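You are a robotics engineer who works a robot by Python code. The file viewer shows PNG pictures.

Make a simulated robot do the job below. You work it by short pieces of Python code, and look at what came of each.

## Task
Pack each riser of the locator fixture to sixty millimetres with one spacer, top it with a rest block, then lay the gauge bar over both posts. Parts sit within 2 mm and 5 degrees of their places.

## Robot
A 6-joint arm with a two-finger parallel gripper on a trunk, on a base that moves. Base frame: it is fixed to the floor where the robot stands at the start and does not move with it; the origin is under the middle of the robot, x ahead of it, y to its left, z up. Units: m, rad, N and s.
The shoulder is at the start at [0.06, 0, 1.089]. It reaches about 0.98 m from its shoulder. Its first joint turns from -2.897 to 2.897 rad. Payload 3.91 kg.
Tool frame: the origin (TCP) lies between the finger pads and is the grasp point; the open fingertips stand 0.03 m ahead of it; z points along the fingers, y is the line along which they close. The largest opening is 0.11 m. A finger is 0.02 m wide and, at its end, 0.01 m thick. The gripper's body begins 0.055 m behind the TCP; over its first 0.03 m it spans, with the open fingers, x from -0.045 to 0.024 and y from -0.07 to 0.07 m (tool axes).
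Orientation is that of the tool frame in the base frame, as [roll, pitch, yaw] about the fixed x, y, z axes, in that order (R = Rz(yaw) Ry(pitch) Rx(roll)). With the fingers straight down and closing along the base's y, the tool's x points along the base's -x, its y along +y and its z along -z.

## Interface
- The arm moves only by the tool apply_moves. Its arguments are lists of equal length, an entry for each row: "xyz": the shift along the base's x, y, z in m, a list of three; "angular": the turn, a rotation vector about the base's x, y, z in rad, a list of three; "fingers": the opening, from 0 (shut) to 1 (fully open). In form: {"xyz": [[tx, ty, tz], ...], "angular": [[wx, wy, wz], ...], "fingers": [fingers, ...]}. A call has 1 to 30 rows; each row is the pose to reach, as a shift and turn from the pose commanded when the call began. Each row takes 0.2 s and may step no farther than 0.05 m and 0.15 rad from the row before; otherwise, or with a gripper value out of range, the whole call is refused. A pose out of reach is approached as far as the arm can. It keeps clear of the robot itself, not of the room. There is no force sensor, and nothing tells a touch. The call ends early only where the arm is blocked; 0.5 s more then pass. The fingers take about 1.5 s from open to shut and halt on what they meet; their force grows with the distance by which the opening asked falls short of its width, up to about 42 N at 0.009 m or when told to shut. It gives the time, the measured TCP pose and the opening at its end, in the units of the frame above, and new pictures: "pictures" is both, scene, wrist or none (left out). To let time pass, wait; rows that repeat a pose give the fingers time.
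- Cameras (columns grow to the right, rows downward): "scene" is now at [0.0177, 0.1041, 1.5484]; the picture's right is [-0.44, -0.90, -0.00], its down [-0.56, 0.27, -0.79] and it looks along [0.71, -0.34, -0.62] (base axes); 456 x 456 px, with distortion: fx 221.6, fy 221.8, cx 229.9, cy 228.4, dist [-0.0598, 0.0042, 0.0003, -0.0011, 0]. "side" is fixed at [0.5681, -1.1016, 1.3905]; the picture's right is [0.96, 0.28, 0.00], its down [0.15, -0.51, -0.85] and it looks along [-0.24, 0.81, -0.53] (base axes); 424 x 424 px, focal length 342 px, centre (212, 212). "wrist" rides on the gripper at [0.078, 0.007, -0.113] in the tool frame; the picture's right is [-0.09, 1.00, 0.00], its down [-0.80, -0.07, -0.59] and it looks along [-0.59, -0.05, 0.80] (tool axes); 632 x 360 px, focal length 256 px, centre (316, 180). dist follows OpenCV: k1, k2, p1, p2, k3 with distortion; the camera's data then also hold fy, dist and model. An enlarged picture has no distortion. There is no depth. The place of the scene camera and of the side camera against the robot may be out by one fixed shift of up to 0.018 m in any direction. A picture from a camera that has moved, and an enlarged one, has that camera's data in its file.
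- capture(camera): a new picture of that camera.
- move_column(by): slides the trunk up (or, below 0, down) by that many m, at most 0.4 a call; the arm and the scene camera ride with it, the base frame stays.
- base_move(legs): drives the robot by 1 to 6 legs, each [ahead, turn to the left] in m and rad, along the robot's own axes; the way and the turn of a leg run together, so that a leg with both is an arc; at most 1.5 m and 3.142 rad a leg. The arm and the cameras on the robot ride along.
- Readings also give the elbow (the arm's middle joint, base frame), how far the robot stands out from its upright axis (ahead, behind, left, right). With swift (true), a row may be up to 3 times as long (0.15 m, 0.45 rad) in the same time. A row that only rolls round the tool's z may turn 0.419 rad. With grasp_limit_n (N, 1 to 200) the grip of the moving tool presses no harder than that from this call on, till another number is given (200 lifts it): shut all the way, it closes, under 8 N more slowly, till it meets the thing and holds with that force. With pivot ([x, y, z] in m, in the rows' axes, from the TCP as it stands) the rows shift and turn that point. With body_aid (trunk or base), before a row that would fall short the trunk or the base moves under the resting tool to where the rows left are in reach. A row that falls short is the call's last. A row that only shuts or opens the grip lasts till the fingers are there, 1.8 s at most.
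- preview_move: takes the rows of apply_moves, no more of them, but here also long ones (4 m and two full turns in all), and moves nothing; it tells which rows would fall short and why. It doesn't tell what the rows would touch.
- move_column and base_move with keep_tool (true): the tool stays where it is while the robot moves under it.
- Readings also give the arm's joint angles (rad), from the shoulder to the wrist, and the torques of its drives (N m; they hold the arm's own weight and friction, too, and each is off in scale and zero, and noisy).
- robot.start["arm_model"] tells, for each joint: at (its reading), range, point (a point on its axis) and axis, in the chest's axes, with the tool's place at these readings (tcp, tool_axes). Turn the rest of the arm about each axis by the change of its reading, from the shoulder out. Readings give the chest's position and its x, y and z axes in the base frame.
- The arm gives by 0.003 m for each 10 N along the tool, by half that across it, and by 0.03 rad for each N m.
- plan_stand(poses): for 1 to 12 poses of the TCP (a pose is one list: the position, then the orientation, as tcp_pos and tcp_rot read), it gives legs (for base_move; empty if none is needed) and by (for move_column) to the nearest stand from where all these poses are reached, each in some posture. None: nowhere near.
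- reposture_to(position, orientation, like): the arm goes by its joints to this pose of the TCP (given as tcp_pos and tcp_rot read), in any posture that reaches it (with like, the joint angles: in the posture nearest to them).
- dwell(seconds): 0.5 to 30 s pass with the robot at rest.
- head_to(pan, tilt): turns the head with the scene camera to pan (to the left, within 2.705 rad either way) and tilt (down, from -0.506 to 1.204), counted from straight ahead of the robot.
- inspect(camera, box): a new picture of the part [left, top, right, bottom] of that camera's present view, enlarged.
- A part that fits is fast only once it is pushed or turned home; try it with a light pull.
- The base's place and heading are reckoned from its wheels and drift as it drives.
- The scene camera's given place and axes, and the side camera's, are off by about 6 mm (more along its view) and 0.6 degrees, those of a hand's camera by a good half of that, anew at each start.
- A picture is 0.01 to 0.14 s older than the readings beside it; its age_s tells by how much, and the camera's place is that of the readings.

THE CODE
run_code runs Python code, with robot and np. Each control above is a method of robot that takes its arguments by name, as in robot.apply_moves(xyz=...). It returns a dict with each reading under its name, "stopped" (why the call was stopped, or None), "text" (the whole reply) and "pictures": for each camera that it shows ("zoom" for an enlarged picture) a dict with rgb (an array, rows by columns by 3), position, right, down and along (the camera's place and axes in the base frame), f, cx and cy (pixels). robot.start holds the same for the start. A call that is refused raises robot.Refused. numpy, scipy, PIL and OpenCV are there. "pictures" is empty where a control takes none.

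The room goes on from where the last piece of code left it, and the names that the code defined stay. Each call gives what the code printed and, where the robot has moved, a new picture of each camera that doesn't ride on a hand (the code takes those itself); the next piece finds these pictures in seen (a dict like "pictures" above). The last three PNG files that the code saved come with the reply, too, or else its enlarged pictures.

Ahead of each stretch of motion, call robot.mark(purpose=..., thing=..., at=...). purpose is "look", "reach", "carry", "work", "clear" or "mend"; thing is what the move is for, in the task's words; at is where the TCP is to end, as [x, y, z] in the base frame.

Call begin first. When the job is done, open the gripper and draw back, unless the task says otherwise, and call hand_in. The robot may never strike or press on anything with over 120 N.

Request:
begin()

```text
The code runs in /workdir/runs/start0.
time_s: 0.0
tcp_pos: [-0.0576, -0.4233, 1.1537]
tcp_rot: [3.141, 0.0, -3.141]
finger_gap: 0.11
joint angles: [1.84, 0.126, 0.0, 1.881, 0.0, 1.134, -1.84]
joint torques: [-0.68, -12.57, 0.26, -10.1, -0.08, 0.04, 0.05]
elbow: [0.0365, -0.0844, 1.4808]
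trunk travel left (down, up): [-0.514, 0.096]
robot x, y, heading: [-0.0014, 0.0015, 0.001]
stands out: [0.26, 0.26, 0.263, 0.493]
chest position: [-0.0001, -0.0006, 1.0895]
chest axes: [[1.0, 0.0, 0.0001], [0.0, 1.0, 0.0], [-0.0001, 0.0, 1.0]]
head pan, tilt: [-0.452, 0.667]
at 0 s; pictures: scene, side
```

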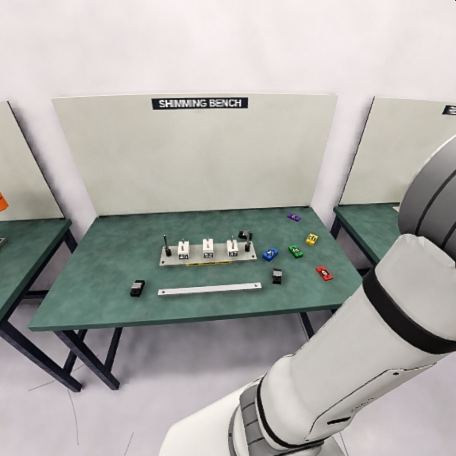

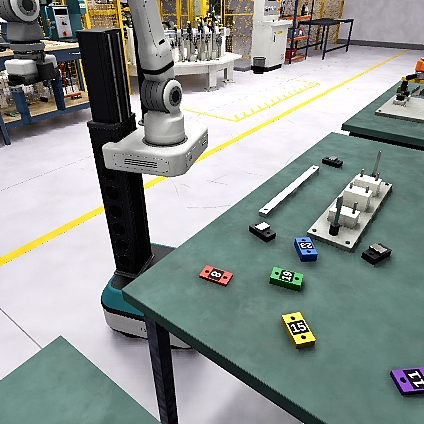

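```python
from PIL import Image
import json
print({k:(v if k not in('pictures',) else None) for k,v in robot.start.items()})
def save(p,name,scale=1):
    im=Image.fromarray(p['rgb'])
    if scale!=1: im=im.resize((int(im.width*scale),int(im.height*scale)),Image.LANCZOS)
    im.save(name)
def info(p): return {k:v for k,v in p.items() if k!='rgb'}
for k,p in robot.start['pictures'].items(): print(k,info(p))
r=robot.inspect(camera='scene',box=[120,190,345,310]); z1=r['pictures']['zoom']; print(info(z1), z1['rgb'].shape); save(z1,'z1.png')
r=robot.inspect(camera='scene',box=[150,215,265,285]); z2=r['pictures']['zoom']; print(info(z2), z2['rgb'].shape); save(z2,'z2.png')
r=robot.inspect(camera='side',box=[295,140,410,270]); z3=r['pictures']['zoom']; print(info(z3), z3['rgb'].shape); save(z3,'z3.png')
```

```text
{'stopped': None, 'text': 'time_s: 0.0\ntcp_pos: [-0.0576, -0.4233, 1.1537]\ntcp_rot: [3.141, 0.0, -3.141]\nfinger_gap: 0.11\njoint angles: [1.84, 0.126, 0.0, 1.881, 0.0, 1.134, -1.84]\njoint torques: [-0.68, -12.57, 0.26, -10.1, -0.08, 0.04, 0.05]\nelbow: [0.0365, -0.0844, 1.4808]\ntrunk travel left (down, up): [-0.514, 0.096]\nrobot x, y, heading: [-0.0014, 0.0015, 0.001]\nstands out: [0.26, 0.26, 0.263, 0.493]\nchest position: [-0.0001, -0.0006, 1.0895]\nchest axes: [[1.0, 0.0, 0.0001], [0.0, 1.0, 0.0], [-0.0001, 0.0, 1.0]]\nhead pan, tilt: [-0.452, 0.667]', 'time_s': 0.0, 'tcp_pos': [-0.0576, -0.4233, 1.1537], 'tcp_rot': [3.141, 0.0, -3.141], 'finger_gap': 0.11, 'joint angles': [1.84, 0.126, 0.0, 1.881, 0.0, 1.134, -1.84], 'joint torques': [-0.68, -12.57, 0.26, -10.1, -0.08, 0.04, 0.05], 'elbow': [0.0365, -0.0844, 1.4808], 'trunk travel left (down, up)': [-0.514, 0.096], 'robot x, y, heading': [-0.0014, 0.0015, 0.001], 'stands out': [0.26, 0.26, 0.263, 0.493], 'chest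 position': [-0.0001, -0.0006, 1.0895], 'chest axes': [[1.0, 0.0, 0.0001], [0.0, 1.0, 0.0], [-0.0001, 0.0, 1.0]], 'head pan, tilt': [-0.452, 0.667], 'pictures': None, 'arm_model': {'at': [1.83993, 0.12619, 0.0, 1.88146, 0.0, 1.13394, -1.83993], 'range': [[-2.86234, 2.86234], [-1.46608, 2.05949], [0.0, 0.0], [0.03491, 2.56563], [-2.86234, 2.86234], [-2.00713, 2.00713], [-3.00197, 3.00197]], 'point': [[0.0601, 0.0, -0.1599], [0.0601, 0.0, 0.0001], [0.0561, -0.0145, 0.1192], [0.0368, -0.0847, 0.3922], [0.004, -0.2035, 0.3764], [-0.0566, -0.4233, 0.2699], [-0.0567, -0.4233, 0.1999]], 'axis': [[-0.0001, 0.0, -1.0], [0.964, -0.2659, -0.0001], [0.0, 0.0, 0.0], [0.964, -0.2659, -0.0001], [-0.241, -0.8735, -0.4231], [0.964, -0.2659, -0.0001], [-0.0001, 0.0, -1.0]], 'slides': [False, False, False, False, False, False, False], 'tcp': [-0.0567, -0.4233, 0.0649], 'tool_axes': [[-1.0, 0.0, 0.0001], [0.0, 1.0, 0.0], [-0.0001, 0.0, -1.0]]}}
scene {'position': array([0.0177, 0.1041, 1.5484]), 'right': array([-4.375e-01, -8.992e-01, -1.000e-04]), 'down': array([-0.5563,  0.2707, -0.7856]), 'along': array([ 0.7065, -0.3437, -0.6187]), 'f': 221.6, 'cx': 229.9, 'cy': 228.4, 'fy': 221.8, 'dist': array([-0.0598,  0.0042,  0.0003, -0.0011,  0.    ]), 'model': 'radial', 'age_s': 0.09}
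wrist {'position': array([-0.1363, -0.4163,  1.2672]), 'right': array([8.790e-02, 9.961e-01, 5.000e-04]), 'down': array([ 0.8005, -0.0709,  0.5951]), 'along': array([ 0.5929, -0.0519, -0.8036]), 'f': 256.0, 'cx': 316.0, 'cy': 180.0, 'age_s': 0.088}
side {'position': array([ 0.5681, -1.1016,  1.3905]), 'right': array([0.96  , 0.2801, 0.    ]), 'down': array([ 0.149 , -0.5107, -0.8468]), 'along': array([-0.2372,  0.8129, -0.532 ]), 'f': 341.6, 'cx': 212.0, 'cy': 212.0, 'age_s': 0.086}
{'position': array([0.0177, 0.1041, 1.5484]), 'right': array([-4.375e-01, -8.992e-01, -1.000e-04]), 'down': array([-0.5563,  0.2707, -0.7856]), 'along': array([ 0.7065, -0.3437, -0.6187]), 'f': 438.3, 'cx': 222.0, 'cy': 183.9, 'age_s': 0.09} (456, 456, 3)
{'position': array([0.0177, 0.1041, 1.5484]), 'right': array([-4.375e-01, -8.992e-01, -1.000e-04]), 'down': array([-0.5563,  0.2707, -0.7856]), 'along': array([ 0.7065, -0.3437, -0.6187]), 'f': 871.1, 'cx': 317.3, 'cy': 142.2, 'age_s': 0.09} (456, 456, 3)
{'position': array([ 0.5681, -1.1016,  1.3905]), 'right': array([0.96  , 0.2801, 0.    ]), 'down': array([ 0.149 , -0.5107, -0.8468]), 'along': array([-0.2372,  0.8129, -0.532 ]), 'f': 1114.1, 'cx': -246.2, 'cy': 234.8, 'age_s': 0.086} (424, 424, 3)
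at 0 s; pictures: z1.png, z2.png, z3.png
```

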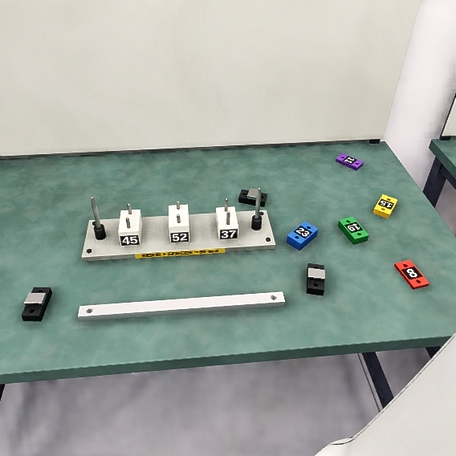

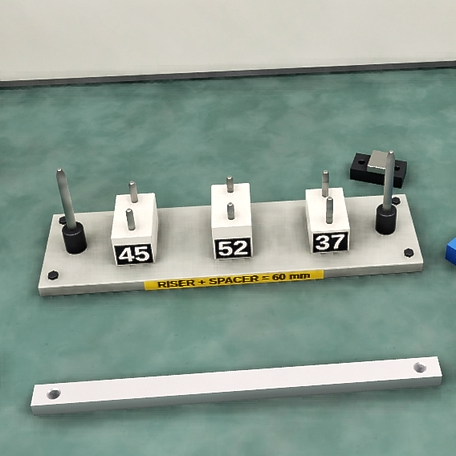

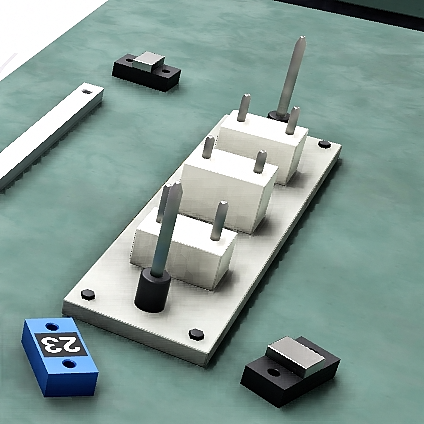

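```python
Z={}
def zoom(name,cam,box,scale=2):
    r=robot.inspect(camera=cam,box=box); z=r['pictures']['zoom']; Z[name]=z; save(z,name+'.png',scale); print(name,z['f'],z['cx'],z['cy'],z['rgb'].shape); return z
zoom('a','scene',[152,222,222,292]);zoom('b','scene',[205,215,280,290]);zoom('c','scene',[255,205,340,290])
```

```text
a 1426.5 507.0 42.0 (456, 456, 3)
b 1338.4 151.0 81.1 (456, 456, 3)
c 1156.8 -131.1 126.1 (456, 456, 3)
at 0 s; pictures: a.png, b.png, c.png
```

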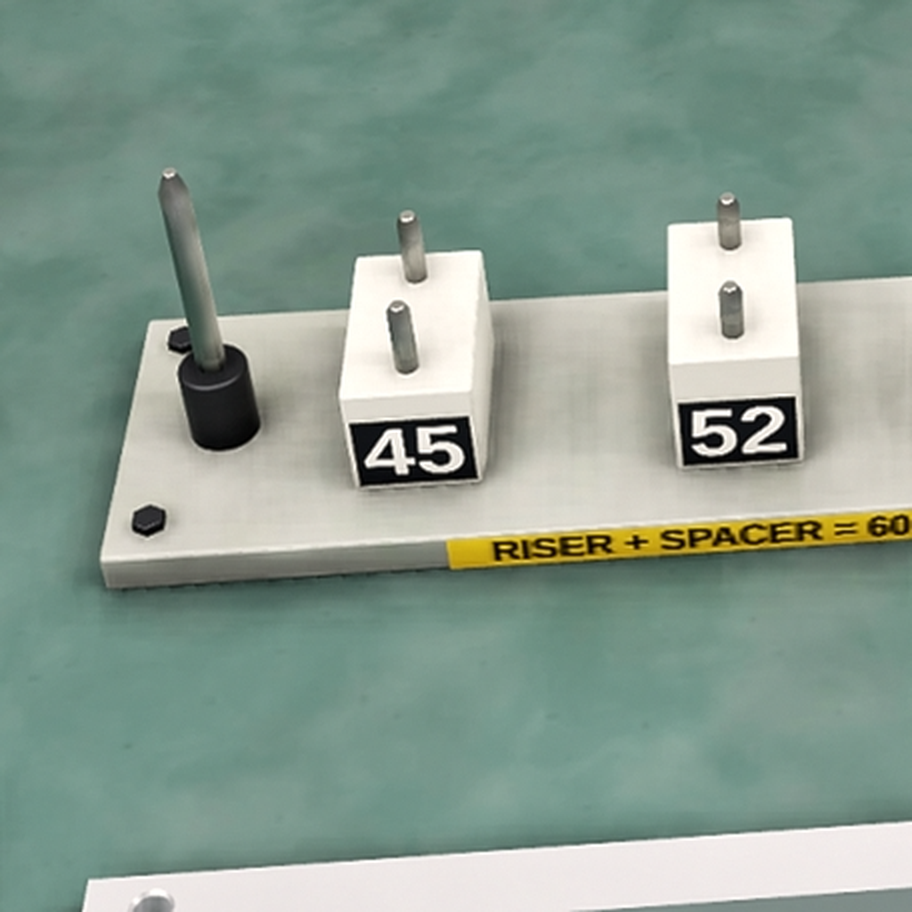

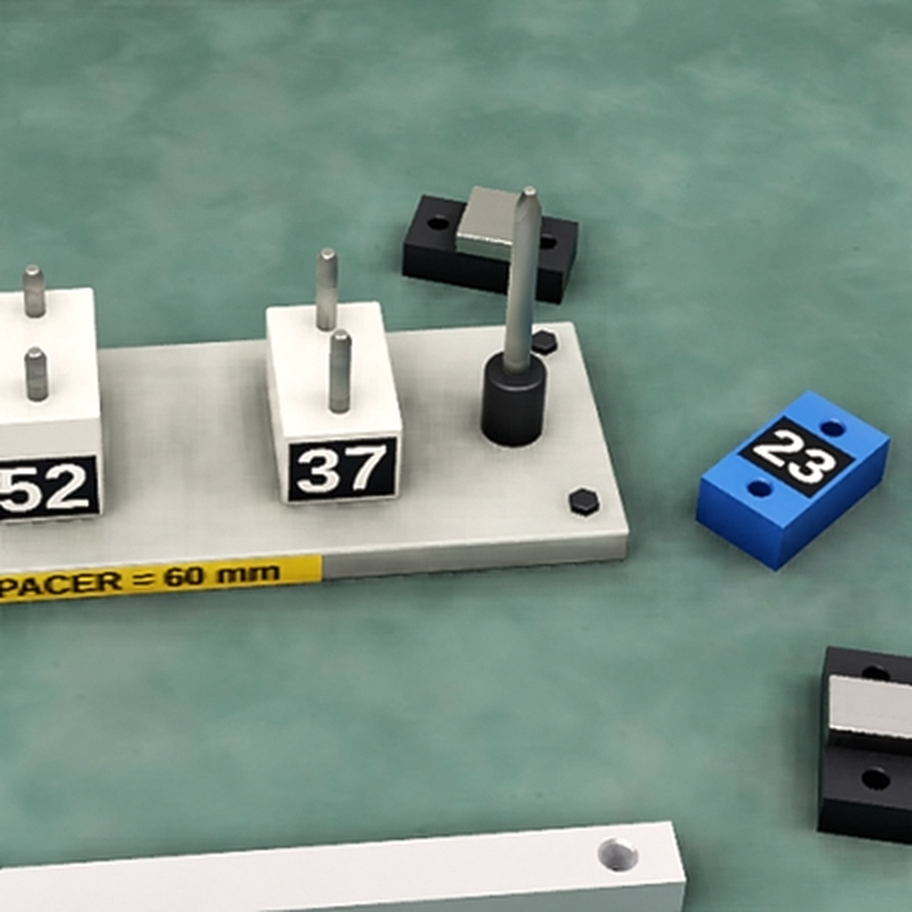

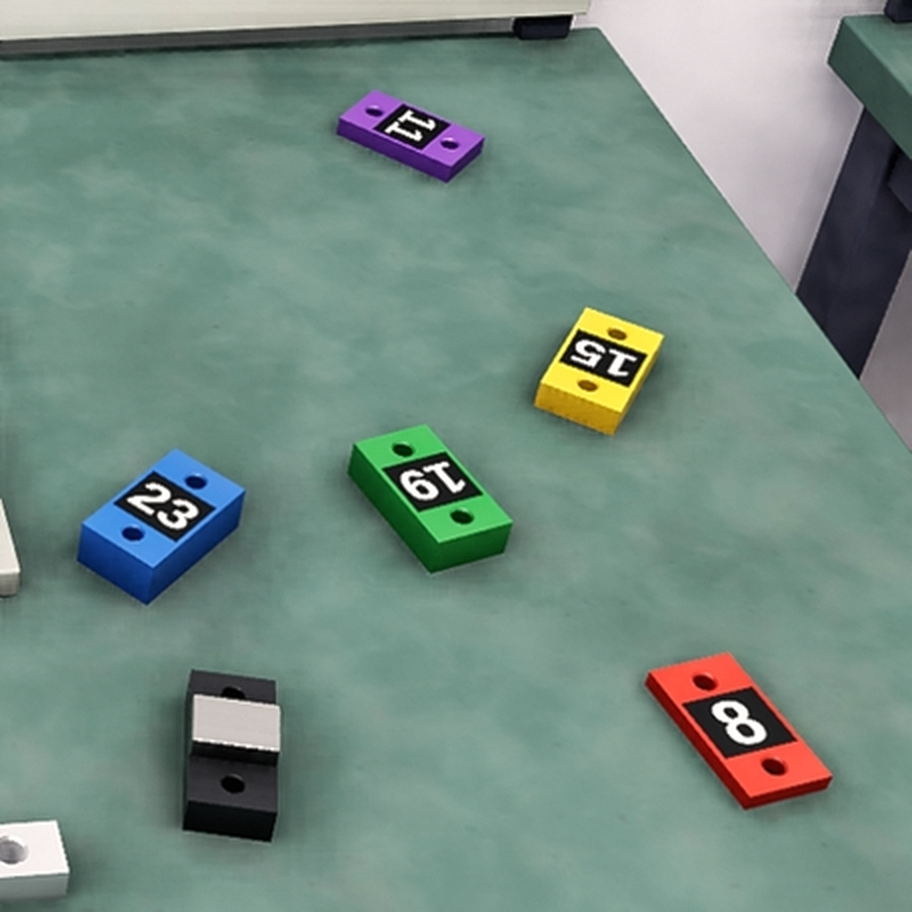

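```python
zoom('d','side',[305,145,400,255]);zoom('e','side',[190,215,330,355]);zoom('f','side',[240,150,350,260])
```

```text
d 1316.7 -329.6 258.3 (424, 424, 3)
e 1034.5 66.6 -9.1 (424, 424, 3)
f 1316.7 -107.9 239.0 (424, 424, 3)
at 0 s; pictures: d.png, e.png, f.png
```

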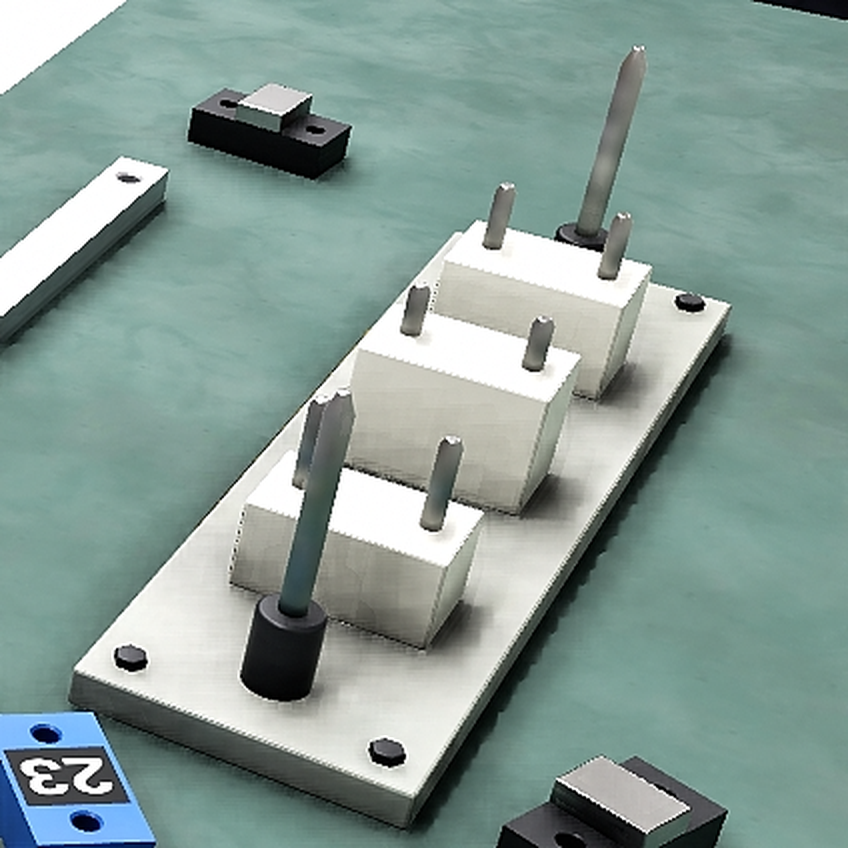

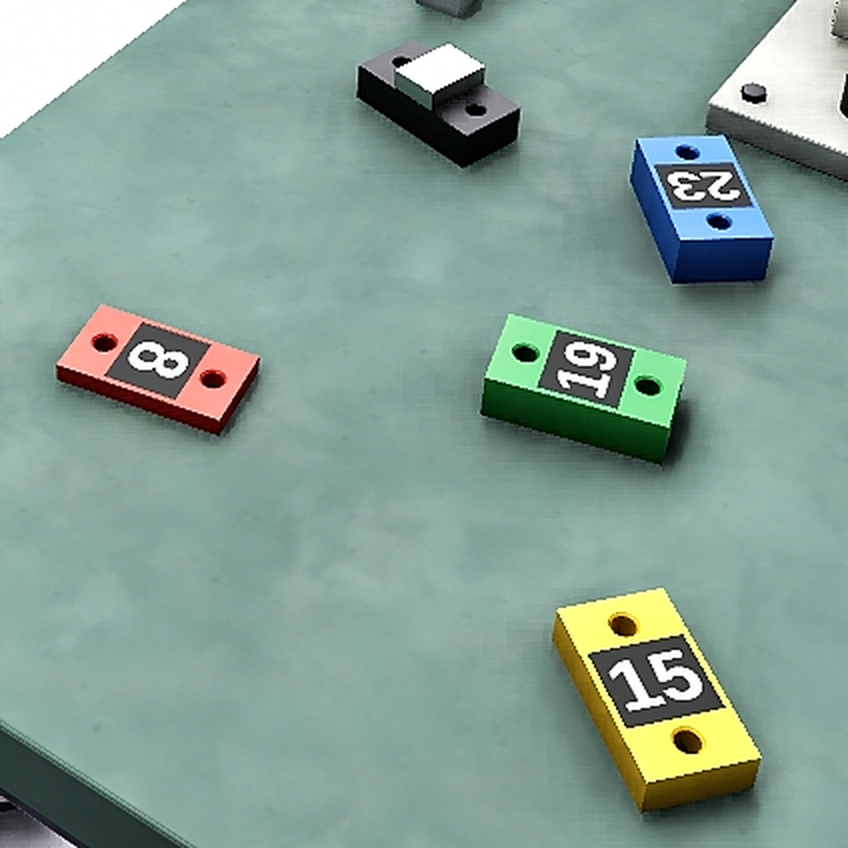

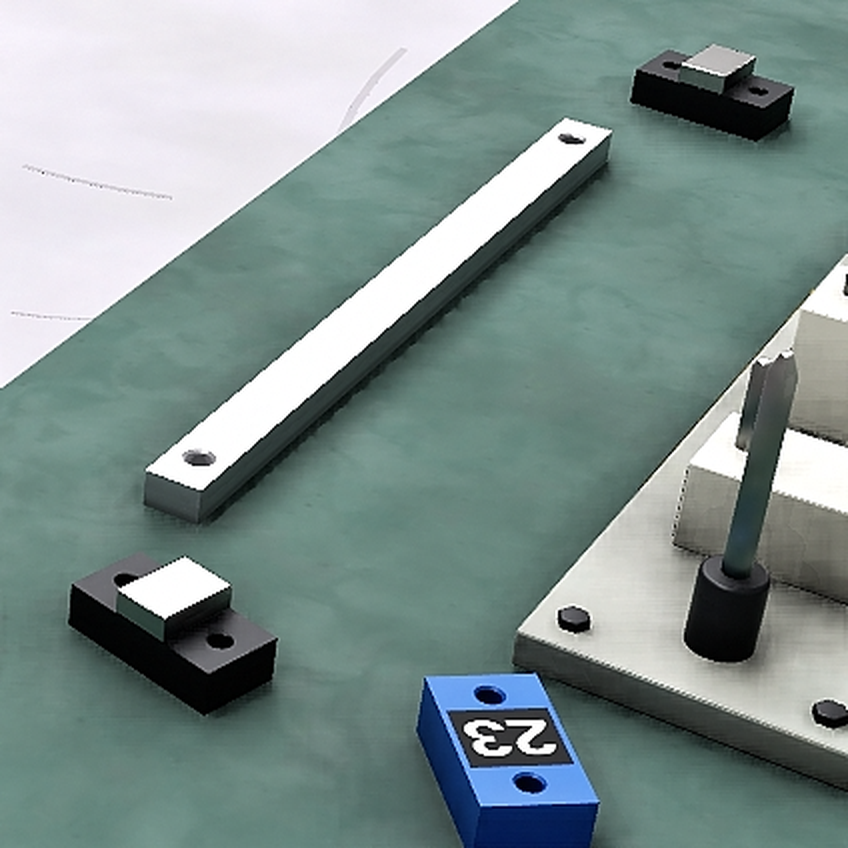

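```python
zoom('g','scene',[122,262,192,332])
def ray(p,u,v):
    d=p['along']+p['right']*(u-p['cx'])/p['f']+p['down']*(v-p['cy'])/p.get('fy',p['f'])
    return np.array(p['position']),d/np.linalg.norm(d)
def proj(p,X):
    d=np.asarray(X)-p['position']
    return np.stack([p['cx']+p['f']*(d@p['right'])/(d@p['along']),p['cy']+p['f']*(d@p['down'])/(d@p['along'])],-1)
def tri(rays):
    A=np.zeros((3,3));b=np.zeros(3)
    for o,d in rays:
        M=np.eye(3)-np.outer(d,d);A+=M;b+=M@o
    X=np.linalg.solve(A,b)
    return X,[np.linalg.norm(np.cross(X-o,d)) for o,d in rays]
def onz(p,u,v,z):
    o,d=ray(p,u,v);return o+d*(z-o[2])/d[2]
obs={
'postL':[('a',169,174),('d',640,48)],
'postR':[('b',530,191),('d',344,393)],
'p45far':[('a',407,215),('d',623,215)],
'p45near':[('a',397,305),('d',506,186)],
'p52far':[('a',728,198),('d',543,319)],
'p52near':[('a',731,286),('d',421,288)],
'p37far':[('b',328,253),('d',452,440)],
'p37near':[('b',341,334),('d',320,398)],
'plateNR':[('b',628,532),('d',75,672)],
'plateFR':[('b',573,322),('d',416,797)],
'plateFL':[('a',151,321),('d',731,304)],
'b23far':[('c',195,481),('e',719,222)],
'b23near':[('c',133,533),('e',687,152)],
'y15far':[('c',617,333),('e',688,741)],
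'y15near':[('c',588,385),('e',623,624)],
'r8far':[('c',704,681),('e',213,379)],
'r8near':[('c',774,767),('e',104,343)],
'g19far':[('c',402,449),('e',648,385)],
'g19near':[('c',462,516),('e',525,353)],
'barR':[('b',618,854),('f',198,458)],
'barL':[('a',150,905),('f',571,138)],
'k1near':[('c',232,783),('f',125,580)],
'k1far':[('c',233,694),('f',220,640)],
}
P={}
for k,o in obs.items():
    X,e=tri([ray(Z[n],u/2,v/2) for n,u,v in o]);P[k]=X;print(k,X.round(4),np.round(e,4))
```

```text
g 1389.9 694.2 -210.8 (456, 456, 3)
postL [0.7899 0.0422 0.9598] [0.0147 0.0147]
postR [ 0.6624 -0.2918  0.9575] [0.0141 0.0141]
p45far [ 0.7859 -0.0306  0.9167] [0.0141 0.0141]
p45near [ 0.7426 -0.0143  0.917 ] [0.014 0.014]
p52far [ 0.7468 -0.1329  0.9159] [0.0141 0.0141]
p52near [ 0.7042 -0.1171  0.9155] [0.0138 0.0138]
p37far [ 0.7084 -0.2346  0.9148] [0.0139 0.0139]
p37near [ 0.6645 -0.2178  0.9159] [0.0138 0.0138]
plateNR [ 0.5943 -0.3006  0.8403] [0.0127 0.0127]
plateFR [ 0.7062 -0.3432  0.8394] [0.014 0.014]
plateFL [0.8567 0.0551 0.8433] [0.0145 0.0145]
b23far [ 0.602  -0.3946  0.8468] [0.0125 0.0125]
b23near [ 0.5861 -0.3513  0.8483] [0.0126 0.0126]
y15far [ 0.6075 -0.645   0.8327] [0.0112 0.0112]
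y15near [ 0.5834 -0.6045  0.8342] [0.0113 0.0113]
r8far [ 0.4219 -0.5219  0.8308] [0.0092 0.0092]
r8near [ 0.3756 -0.5136  0.8311] [0.0086 0.0086]
g19far [ 0.582  -0.4933  0.841 ] [0.0117 0.0117]
g19near [ 0.5354 -0.4884  0.8416] [0.0113 0.0113]
barR [ 0.468  -0.2194  0.845 ] [0.0116 0.0116]
barL [0.5967 0.1127 0.848 ] [0.013 0.013]
k1near [ 0.456  -0.3108  0.846 ] [0.0107 0.0107]
k1far [ 0.494  -0.3381  0.8449] [0.0114 0.0114]
at 0 s; pictures: g.png
```

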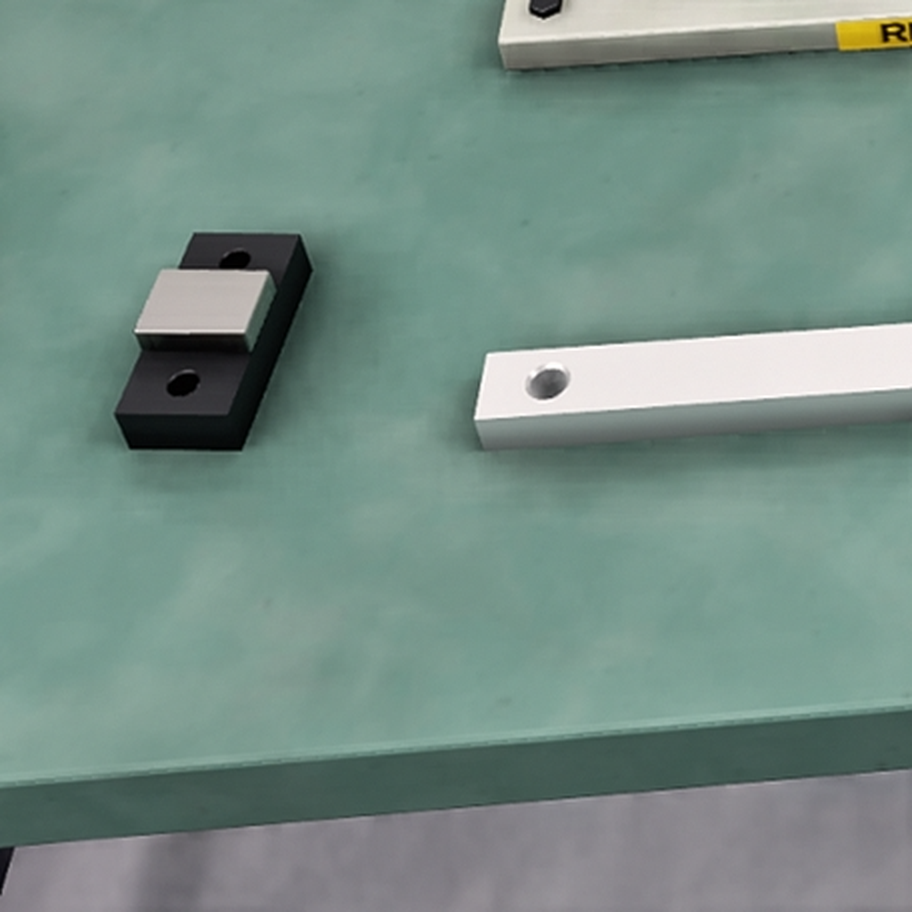

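```python
r=robot.capture(camera='wrist'); w0=r['pictures']['wrist']; save(w0,'w0.png',2); print(info(w0))
print({k:v for k,v in r.items() if k not in ('pictures','text')})
zoom('h','side',[0,0,110,110]);zoom('i','side',[60,90,260,350])
zt=0.825
for n,u,v in [('g',0,785),('g',912,707),('g',235,259),('g',183,383),('b',438,222),('b',547,242),('c',600,28),('c',912,445)]:
    print(n,u,v,onz(Z[n],u/2,v/2,zt if v in(785,707,28,445) else 0.845).round(4))
for n,u,v in [('c',232,783),('c',233,694),('b',618,854),('g',548,381)]:
    print(n,u,v,onz(Z[n],u/2,v/2,0.845).round(4))
```

```text
{'position': array([-0.1363, -0.4163,  1.2672]), 'right': array([8.790e-02, 9.961e-01, 5.000e-04]), 'down': array([ 0.8005, -0.0709,  0.5951]), 'along': array([ 0.5929, -0.0519, -0.8036]), 'f': 256.0, 'cx': 316.0, 'cy': 180.0, 'age_s': 0.088}
{'stopped': None, 'taken': ''}
h 1316.7 817.2 817.2 (424, 424, 3)
i 557.1 296.8 199.0 (424, 424, 3)
g 0 785 [0.533  0.2721 0.825 ]
g 912 707 [0.4464 0.0426 0.825 ]
g 235 259 [0.6698 0.1871 0.845 ]
g 183 383 [0.6289 0.2077 0.845 ]
b 438 222 [ 0.7604 -0.3197  0.845 ]
b 547 242 [ 0.7296 -0.3537  0.845 ]
c 600 28 [ 0.8141 -0.8358  0.825 ]
c 912 445 [ 0.4809 -0.7179  0.825 ]
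c 232 783 [ 0.4451 -0.3129  0.845 ]
c 233 694 [ 0.4813 -0.3392  0.845 ]
b 618 854 [ 0.4552 -0.2211  0.845 ]
g 548 381 [0.5819 0.1093 0.845 ]
at 0 s; pictures: w0.png, h.png, i.png
```

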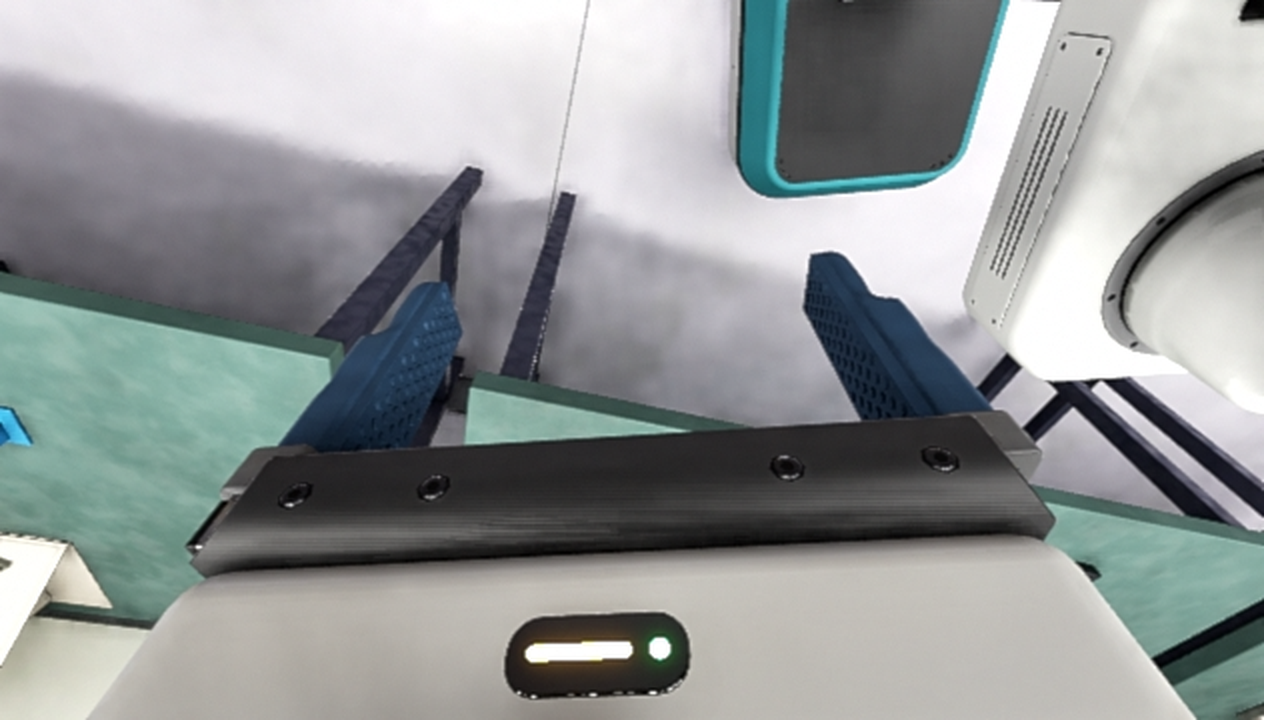

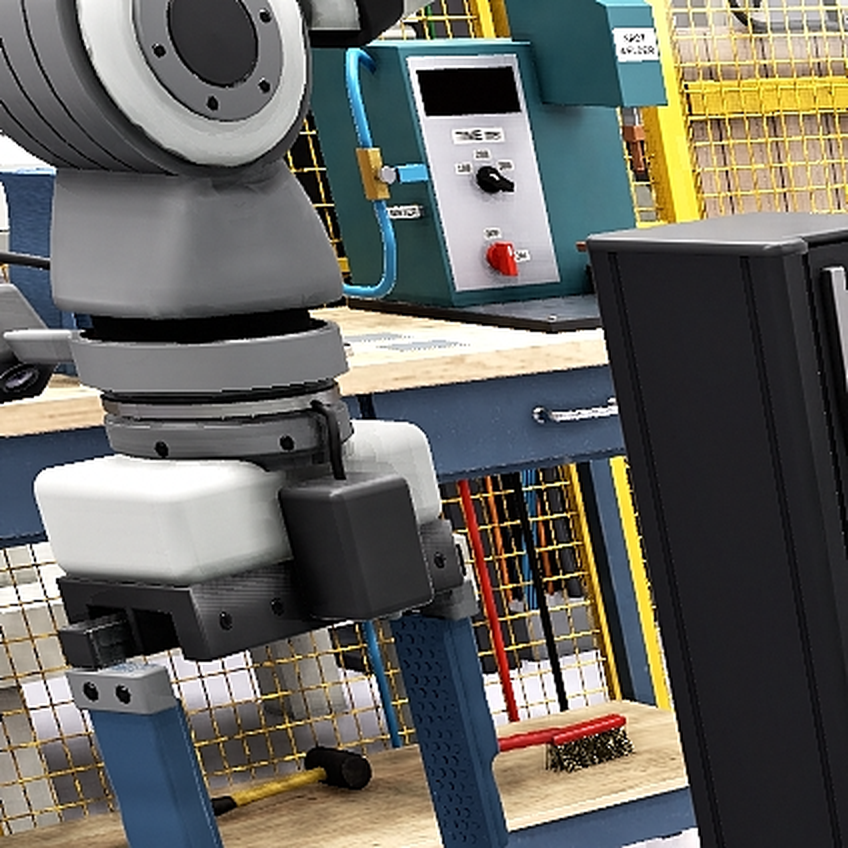

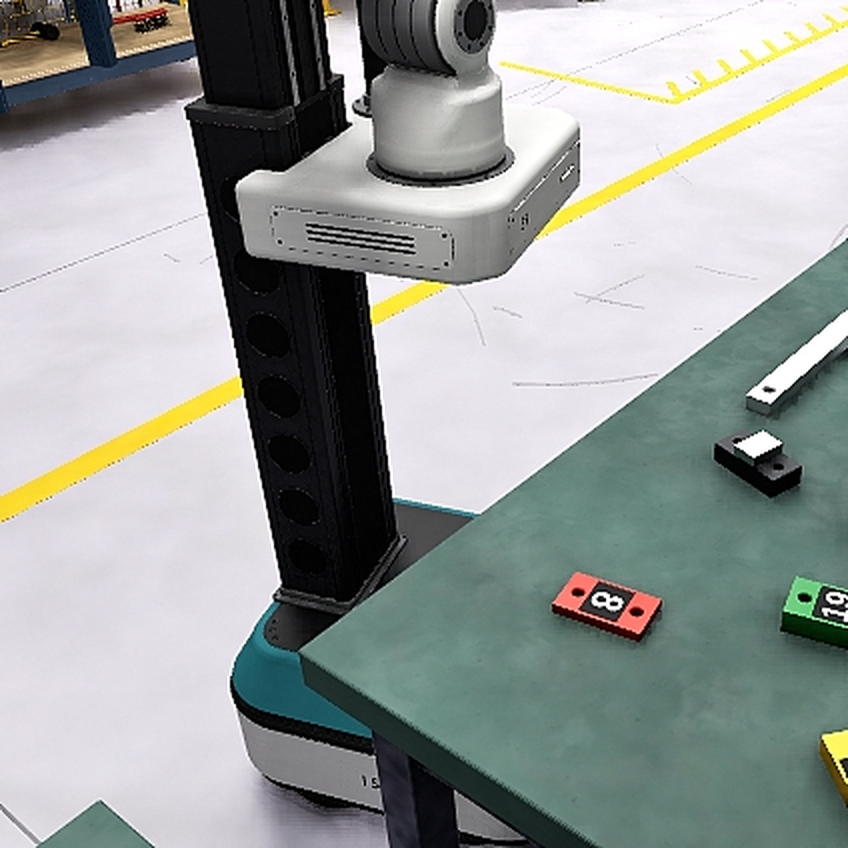

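```python
from scipy.spatial.transform import Rotation as Rot
def Rdown(psi): # psi: heading of the tool's -x axis
    return Rot.from_euler('z',psi).as_matrix()@np.diag([-1.,1,-1])
def rpy(R): return Rot.from_matrix(R).as_euler('xyz').tolist()
d=np.radians
T=[([0.59,-0.625,0.857],-59),([0.59,-0.625,1.02],-59),([0.594,-0.373,0.86],-70),([0.40,-0.518,0.857],-10),([0.755,-0.337,0.86],48),([0.755,-0.337,1.04],48),([0.66,0.2,0.86],-27),([0.764,-0.022,1.04],-21),([0.53,-0.053,0.86],69),([0.47,-0.324,0.86],-36),([0.725,-0.125,1.05],69)]
r=robot.plan_stand(poses=[p+rpy(Rdown(d(a))) for p,a in T]); print(r['text'])
s=robot.start['pictures']['side']
print(onz(s,125,290,0.825), onz(s,60,336,0.825))
print(proj(w0,[[ -0.0576-0.01,-0.4233+0.055,1.1537-0.03],[ -0.0576-0.01,-0.4233-0.055,1.1537-0.03]])*2)
for u,v in [(190,548),(215,500),(1000,412),(1040,455),(1055,520),(265,448)]:
    print(u,v,(onz(w0,u/2,v/2,1.1537+0.055)-[-0.0576,-0.4233,1.1537]).round(4))
for u,v in [(770,195),(740,160),(965,160),(1010,0),(965,300),(1030,378)]:
    print(u,v,onz(w0,u/2,v/2,0.25).round(3),onz(w0,u/2,v/2,0.9).round(3))
```

```text
legs: [[0.0, -0.785], [0.2121, 0.0], [0.0, 0.785]]
by: 0.0
[ 0.21908546 -0.61437727  0.825     ] [ 0.15695071 -0.76280489  0.825     ]
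[[811.31539683 247.28324083]
 [452.6460158  276.39535287]]
190 548 [ 0.0023 -0.0867  0.055 ]
215 500 [-0.0112 -0.0735  0.055 ]
1000 412 [-0.0206  0.0587  0.055 ]
1040 455 [-0.0102  0.0685  0.055 ]
1055 520 [0.0081 0.078  0.055 ]
265 448 [-0.0231 -0.0579  0.055 ]
770 195 [ 0.23  -0.172  0.25 ] [-0.004 -0.328  0.9  ]
740 160 [ 0.157 -0.234  0.25 ] [-0.03 -0.35  0.9 ]
965 160 [0.195 0.196 0.25 ] [-0.017 -0.195  0.9  ]
1010 0 [-0.057  0.194  0.25 ] [-0.108 -0.196  0.9  ]
965 300 [0.512 0.288 0.25 ] [ 0.098 -0.162  0.9  ]
1030 378 [0.76 0.52 0.25] [ 0.187 -0.078  0.9  ]
at 0 s; pictures: scene, side
```

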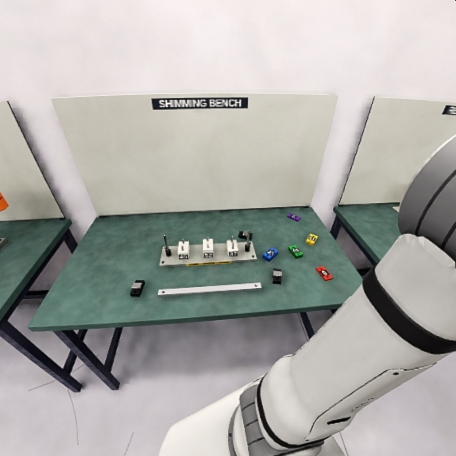

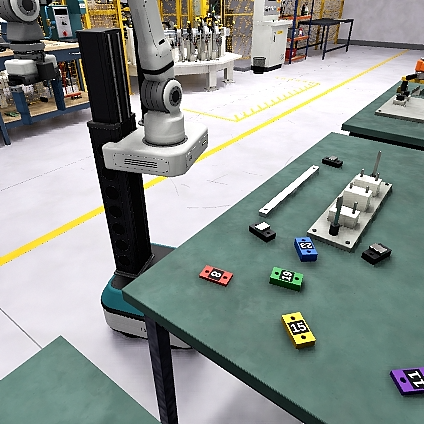

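```python
p0=np.array([-0.0576,-0.4233,1.1537])
def prev(pts,p0,R0):
    xyz=[(np.array(p)-p0).tolist() for p,a in pts]; ang=[Rot.from_matrix(Rdown(d(a))@R0.T).as_rotvec().tolist() for p,a in pts]
    r=robot.preview_move(xyz=xyz,angular=ang,fingers=[1]*len(pts)); print(r['text'])
for rr in (0.30,0.33,0.36,0.68,0.71,0.74):
    print('--',rr)
    prev([([0.36,-0.36,1.12],0),([0.06+rr,0,1.04],0),([0.06+rr,0,0.855],0)],p0,Rdown(0))
```

```text
-- 0.3
every row is in reach
-- 0.33
every row is in reach
-- 0.36
every row is in reach
-- 0.68
every row is in reach
-- 0.71
every row is in reach
-- 0.74
every row is in reach
at 0 s; pictures: scene, side
```

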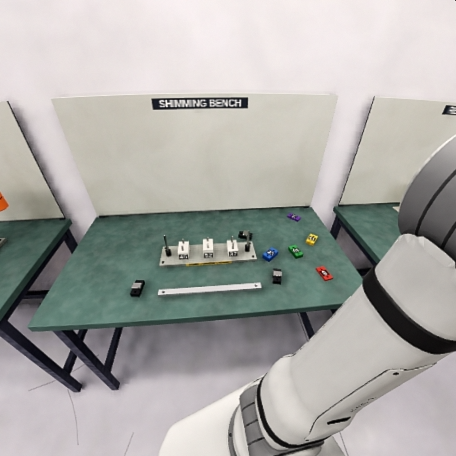

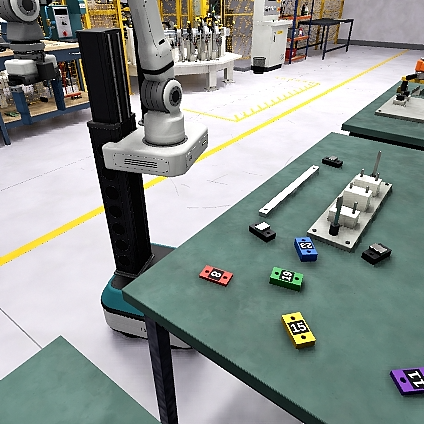

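```python
robot.mark(purpose='reach',thing='23 mm spacer',at=[0.59,-0.373,0.862])
r=robot.base_move(legs=[[0.13,-0.55]]); print(r['text']); last=r
```

```text
time_s: 2.5
tcp_pos: [-0.1509, -0.3652, 1.1536]
tcp_rot: [3.139, -0.001, 2.592]
finger_gap: 0.11
joint angles: [1.84, 0.126, 0.0, 1.881, -0.002, 1.134, -1.84]
joint torques: [-0.73, -12.68, 0.29, -9.7, -0.01, -0.03, 0.03]
elbow: [0.1069, -0.1276, 1.483]
trunk travel left (down, up): [-0.514, 0.096]
robot x, y, heading: [0.1197, -0.0347, -0.553]
stands out: [0.26, 0.26, 0.263, 0.493]
chest position: [0.1217, -0.0349, 1.09]
chest axes: [[0.8519, -0.5237, 0.0004], [0.5237, 0.8519, -0.0002], [-0.0003, 0.0004, 1.0]]
head pan, tilt: [-0.452, 0.667]
at 3 s; pictures: scene, side
```

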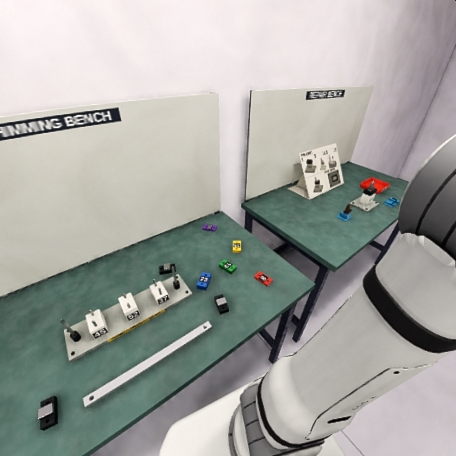

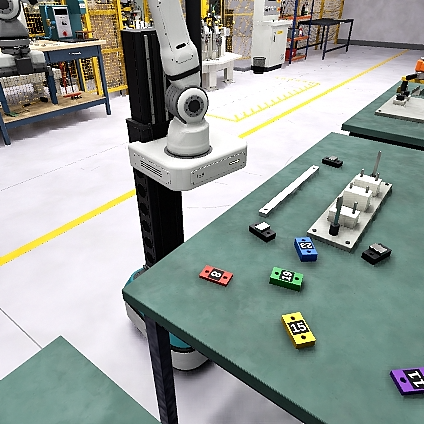

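```python
zoom('j','scene',[55,280,145,370]);zoom('k','scene',[140,250,240,350]);zoom('l','scene',[25,345,125,445])
print(info(Z['j']))
```

```text
j 1007.2 845.7 -233.0 (456, 456, 3)
k 979.0 408.9 -95.3 (456, 456, 3)
l 818.4 851.9 -443.0 (456, 456, 3)
{'position': array([0.1904, 0.0445, 1.5484]), 'right': array([-0.8437, -0.5369,  0.    ]), 'down': array([-0.332 ,  0.5217, -0.7859]), 'along': array([ 0.4219, -0.663 , -0.6184]), 'f': 1007.2, 'cx': 845.7, 'cy': -233.0, 'age_s': 0.076}
at 3 s; pictures: j.png, k.png, l.png
```

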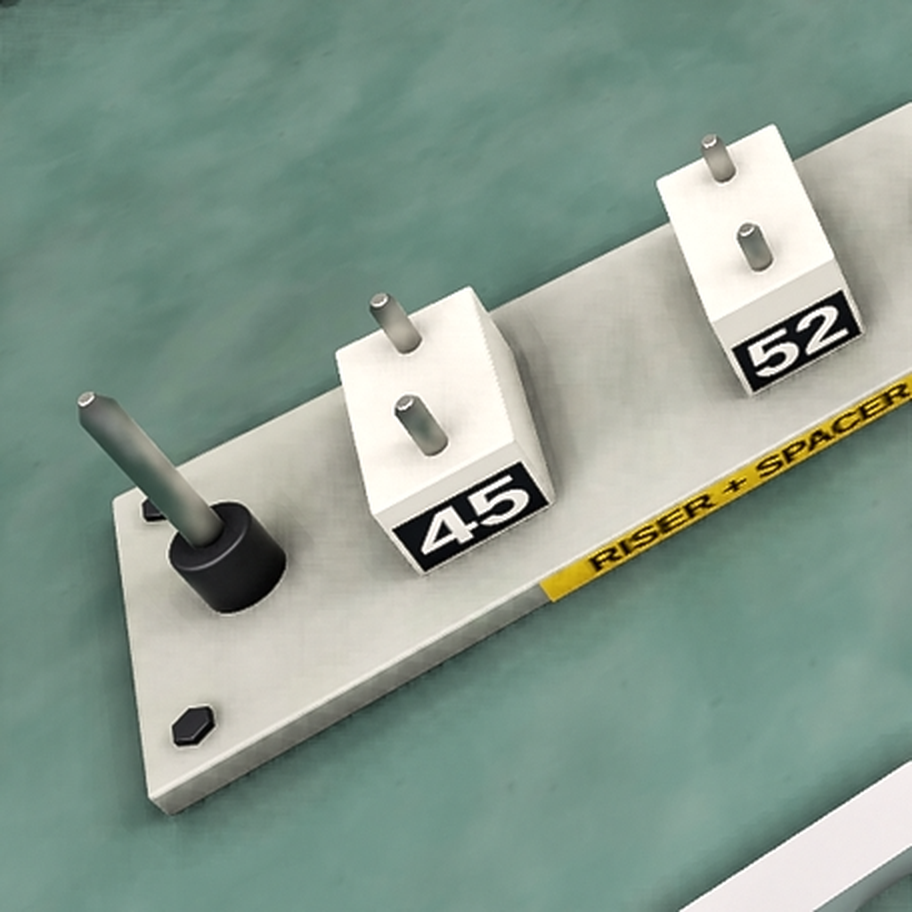

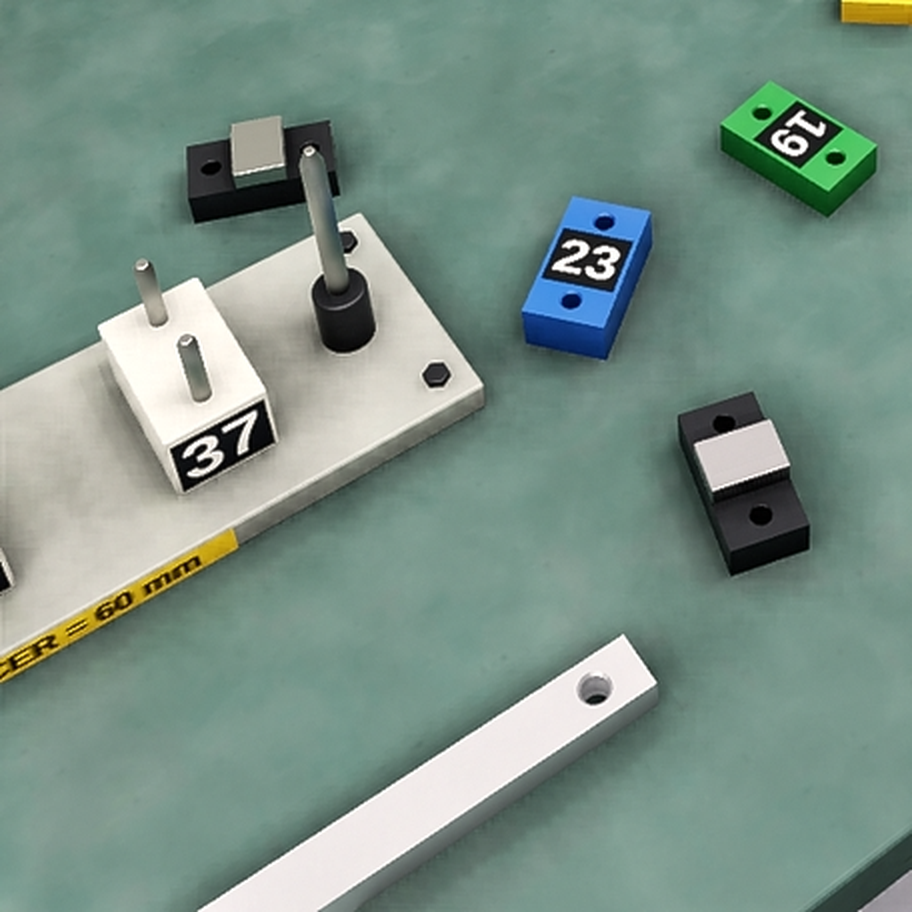

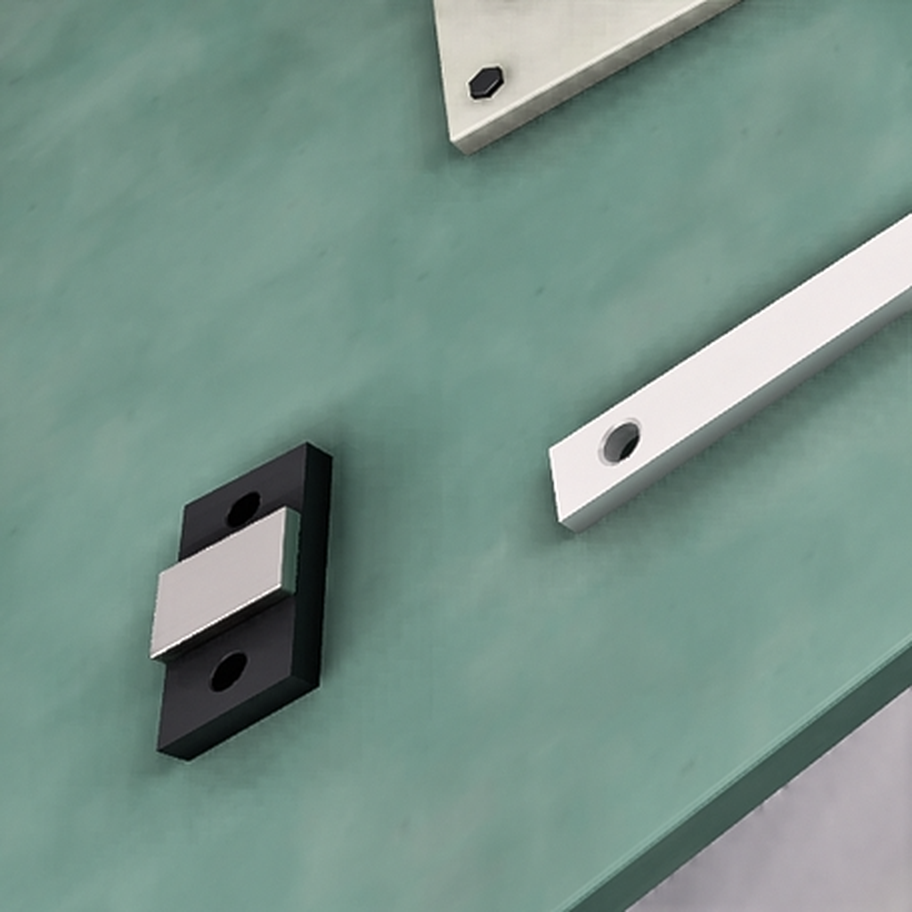

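```python
from scipy.interpolate import CubicSpline, PchipInterpolator
from scipy.spatial.transform import Slerp
CMD={'p':np.array([-0.1500,-0.3654,1.1540]),'R':Rdown(-0.5505),'g':0.11}
LOG=[]
def meas(r):
    return np.array(r['tcp_pos']),Rot.from_euler('xyz',r['tcp_rot']).as_matrix()
def psi_of(R): return np.arctan2(-R[1,0],-R[0,0])
def send(ps,Rs,gs,**kw):
    global last
    out=None
    for i in range(0,len(ps),30):
        P_,R_,G_=ps[i:i+30],Rs[i:i+30],gs[i:i+30]
        out=robot.apply_moves(xyz=[(p-CMD['p']).tolist() for p in P_],angular=[Rot.from_matrix(R@CMD['R'].T).as_rotvec().tolist() for R in R_],fingers=[float(np.clip(g/0.11,0,1)) for g in G_],**kw)
        CMD.update(p=np.array(P_[-1]),R=np.array(R_[-1]),g=G_[-1])
        last=out
        p,R=meas(out); LOG.append((CMD['p'].copy(),CMD['R'].copy(),p,R))
        print('t',out['time_s'],'stopped',out['stopped'],'tcp',p,'psi %.2f'%np.degrees(psi_of(R)),'err mm',((p-CMD['p'])*1e3).round(1),'rot err deg',np.degrees(Rot.from_matrix(R@CMD['R'].T).as_rotvec()).round(2),'gap',out['finger_gap'])
        if out['stopped']: print(out['text']); break
    return out
def plan(way,R1=None,g1=None,vmax=0.045,wmax=0.13,acc=0.018,rot=(0,1),gr=(0,1),vend=None,smooth=0.03):
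    """polyline with rounded corners through way; turn over the part rot of the path, fingers over the part gr"""
    pts=np.array([CMD['p']]+[np.array(w,float) for w in way])
    seg=np.linalg.norm(np.diff(pts,axis=0),axis=1); s=np.r_[0,np.cumsum(seg)]; L=max(s[-1],1e-6)
    N=600; ss=np.linspace(0,L,N); Q=np.stack([np.interp(ss,s,pts[:,k]) for k in range(3)],1)
    if len(pts)>2 and smooth>0:
        h=int(smooth/L*N); Q2=Q.copy()
        for i in range(N):
            k=min(h,i,N-1-i); Q2[i]=Q[i-k:i+k+1].mean(0)
        Q=Q2
    ss=np.r_[0,np.cumsum(np.linalg.norm(np.diff(Q,axis=0),axis=1))]+np.arange(N)*1e-12; L=ss[-1]; u=np.linspace(0,1,N)
    R0=CMD['R']; R1=R0 if R1 is None else R1; rv=Rot.from_matrix(R1@R0.T).as_rotvec(); ang=np.linalg.norm(rv)
    def ramp(u,a,b):
        x=np.clip((u-a)/(b-a),0,1); return 0.5*x+0.5*x*x*(3-2*x)
    fr=ramp(u,*rot); fg=ramp(u,*gr); g1=CMD['g'] if g1 is None else g1
    ds=np.diff(ss); dr=np.diff(fr)*ang; dm=np.maximum(ds,dr*vmax/wmax); m=np.r_[0,np.cumsum(dm)]; M=m[-1]
    mid=(m[1:]+m[:-1])/2
    v=np.minimum(vmax,np.minimum(np.sqrt(2*acc*mid),np.sqrt(2*(vend or acc)*(M-mid))))
    t=np.r_[0,np.cumsum(dm/v)]; n=max(1,int(np.ceil(t[-1]))); tt=np.linspace(0,t[-1],n+1)[1:]
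    ps=[np.array([np.interp(x,t,Q[:,k]) for k in range(3)]) for x in tt]
    Rs=[Rot.from_rotvec(rv*np.interp(x,t,fr)).as_matrix()@R0 for x in tt]
    gs=[CMD['g']+(g1-CMD['g'])*np.interp(x,t,fg) for x in tt]
    return ps,Rs,gs
def preview(ps,Rs,gs):
    k=max(1,int(np.ceil(len(ps)/30))); idx=list(range(len(ps)-1,-1,-k))[::-1]
    r=robot.preview_move(xyz=[(ps[i]-CMD['p']).tolist() for i in idx],angular=[Rot.from_matrix(Rs[i]@CMD['R'].T).as_rotvec().tolist() for i in idx],fingers=[1]*len(idx)); print(len(ps),'rows:',r['text']); return 'every row is in reach' in r['text']
W={}
def wshot(name,tiles=None,show=True):
    r=robot.capture(camera='wrist'); p=r['pictures']['wrist']; p['cmd']=(CMD['p'].copy(),CMD['R'].copy()); p['meas']=meas(last); W[name]=p
    if show: save(p,name+'.png',2)
    return p
pl=plan([[-0.02,-0.45,1.15],[0.15,-0.49,1.135],[0.33,-0.475,1.11],[0.49,-0.42,1.07],[0.575,-0.38,1.025],[0.587,-0.374,0.99]],Rdown(d(-69.5)),0.064,rot=(0,0.92),gr=(0.2,0.7),smooth=0.06)
if preview(*pl):
    send(*pl); wshot('w1'); print(last['text'])
```

```text
21 rows: every row is in reach
t 7.3 stopped None tcp [ 0.5884 -0.375   0.99  ] psi -69.42 err mm [ 1.4 -1.   0. ] rot err deg [-0.09  0.07  0.08] gap 0.0646
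time_s: 7.3
tcp_pos: [0.5884, -0.375, 0.99]
tcp_rot: [-3.14, 0.001, 1.93]
finger_gap: 0.0646
joint angles: [0.086, 0.497, 0.0, 1.834, -0.005, 0.812, 0.581]
joint torques: [-0.47, -19.53, 0.24, -8.21, 0.06, -0.02, 0.03]
elbow: [0.3542, -0.202, 1.423]
joints allow a turn about the tool's z of: [2.443, -3.491]
trunk travel left (down, up): [-0.514, 0.096]
robot x, y, heading: [0.1197, -0.0347, -0.553]
stands out: [0.63, 0.26, 0.263, 0.263]
chest position: [0.1221, -0.0354, 1.09]
chest axes: [[0.8518, -0.5239, -0.0001], [0.5239, 0.8518, 0.0], [0.0001, -0.0001, 1.0]]
head pan, tilt: [-0.452, 0.667]
at 7 s; pictures: scene, side, w1.png
```

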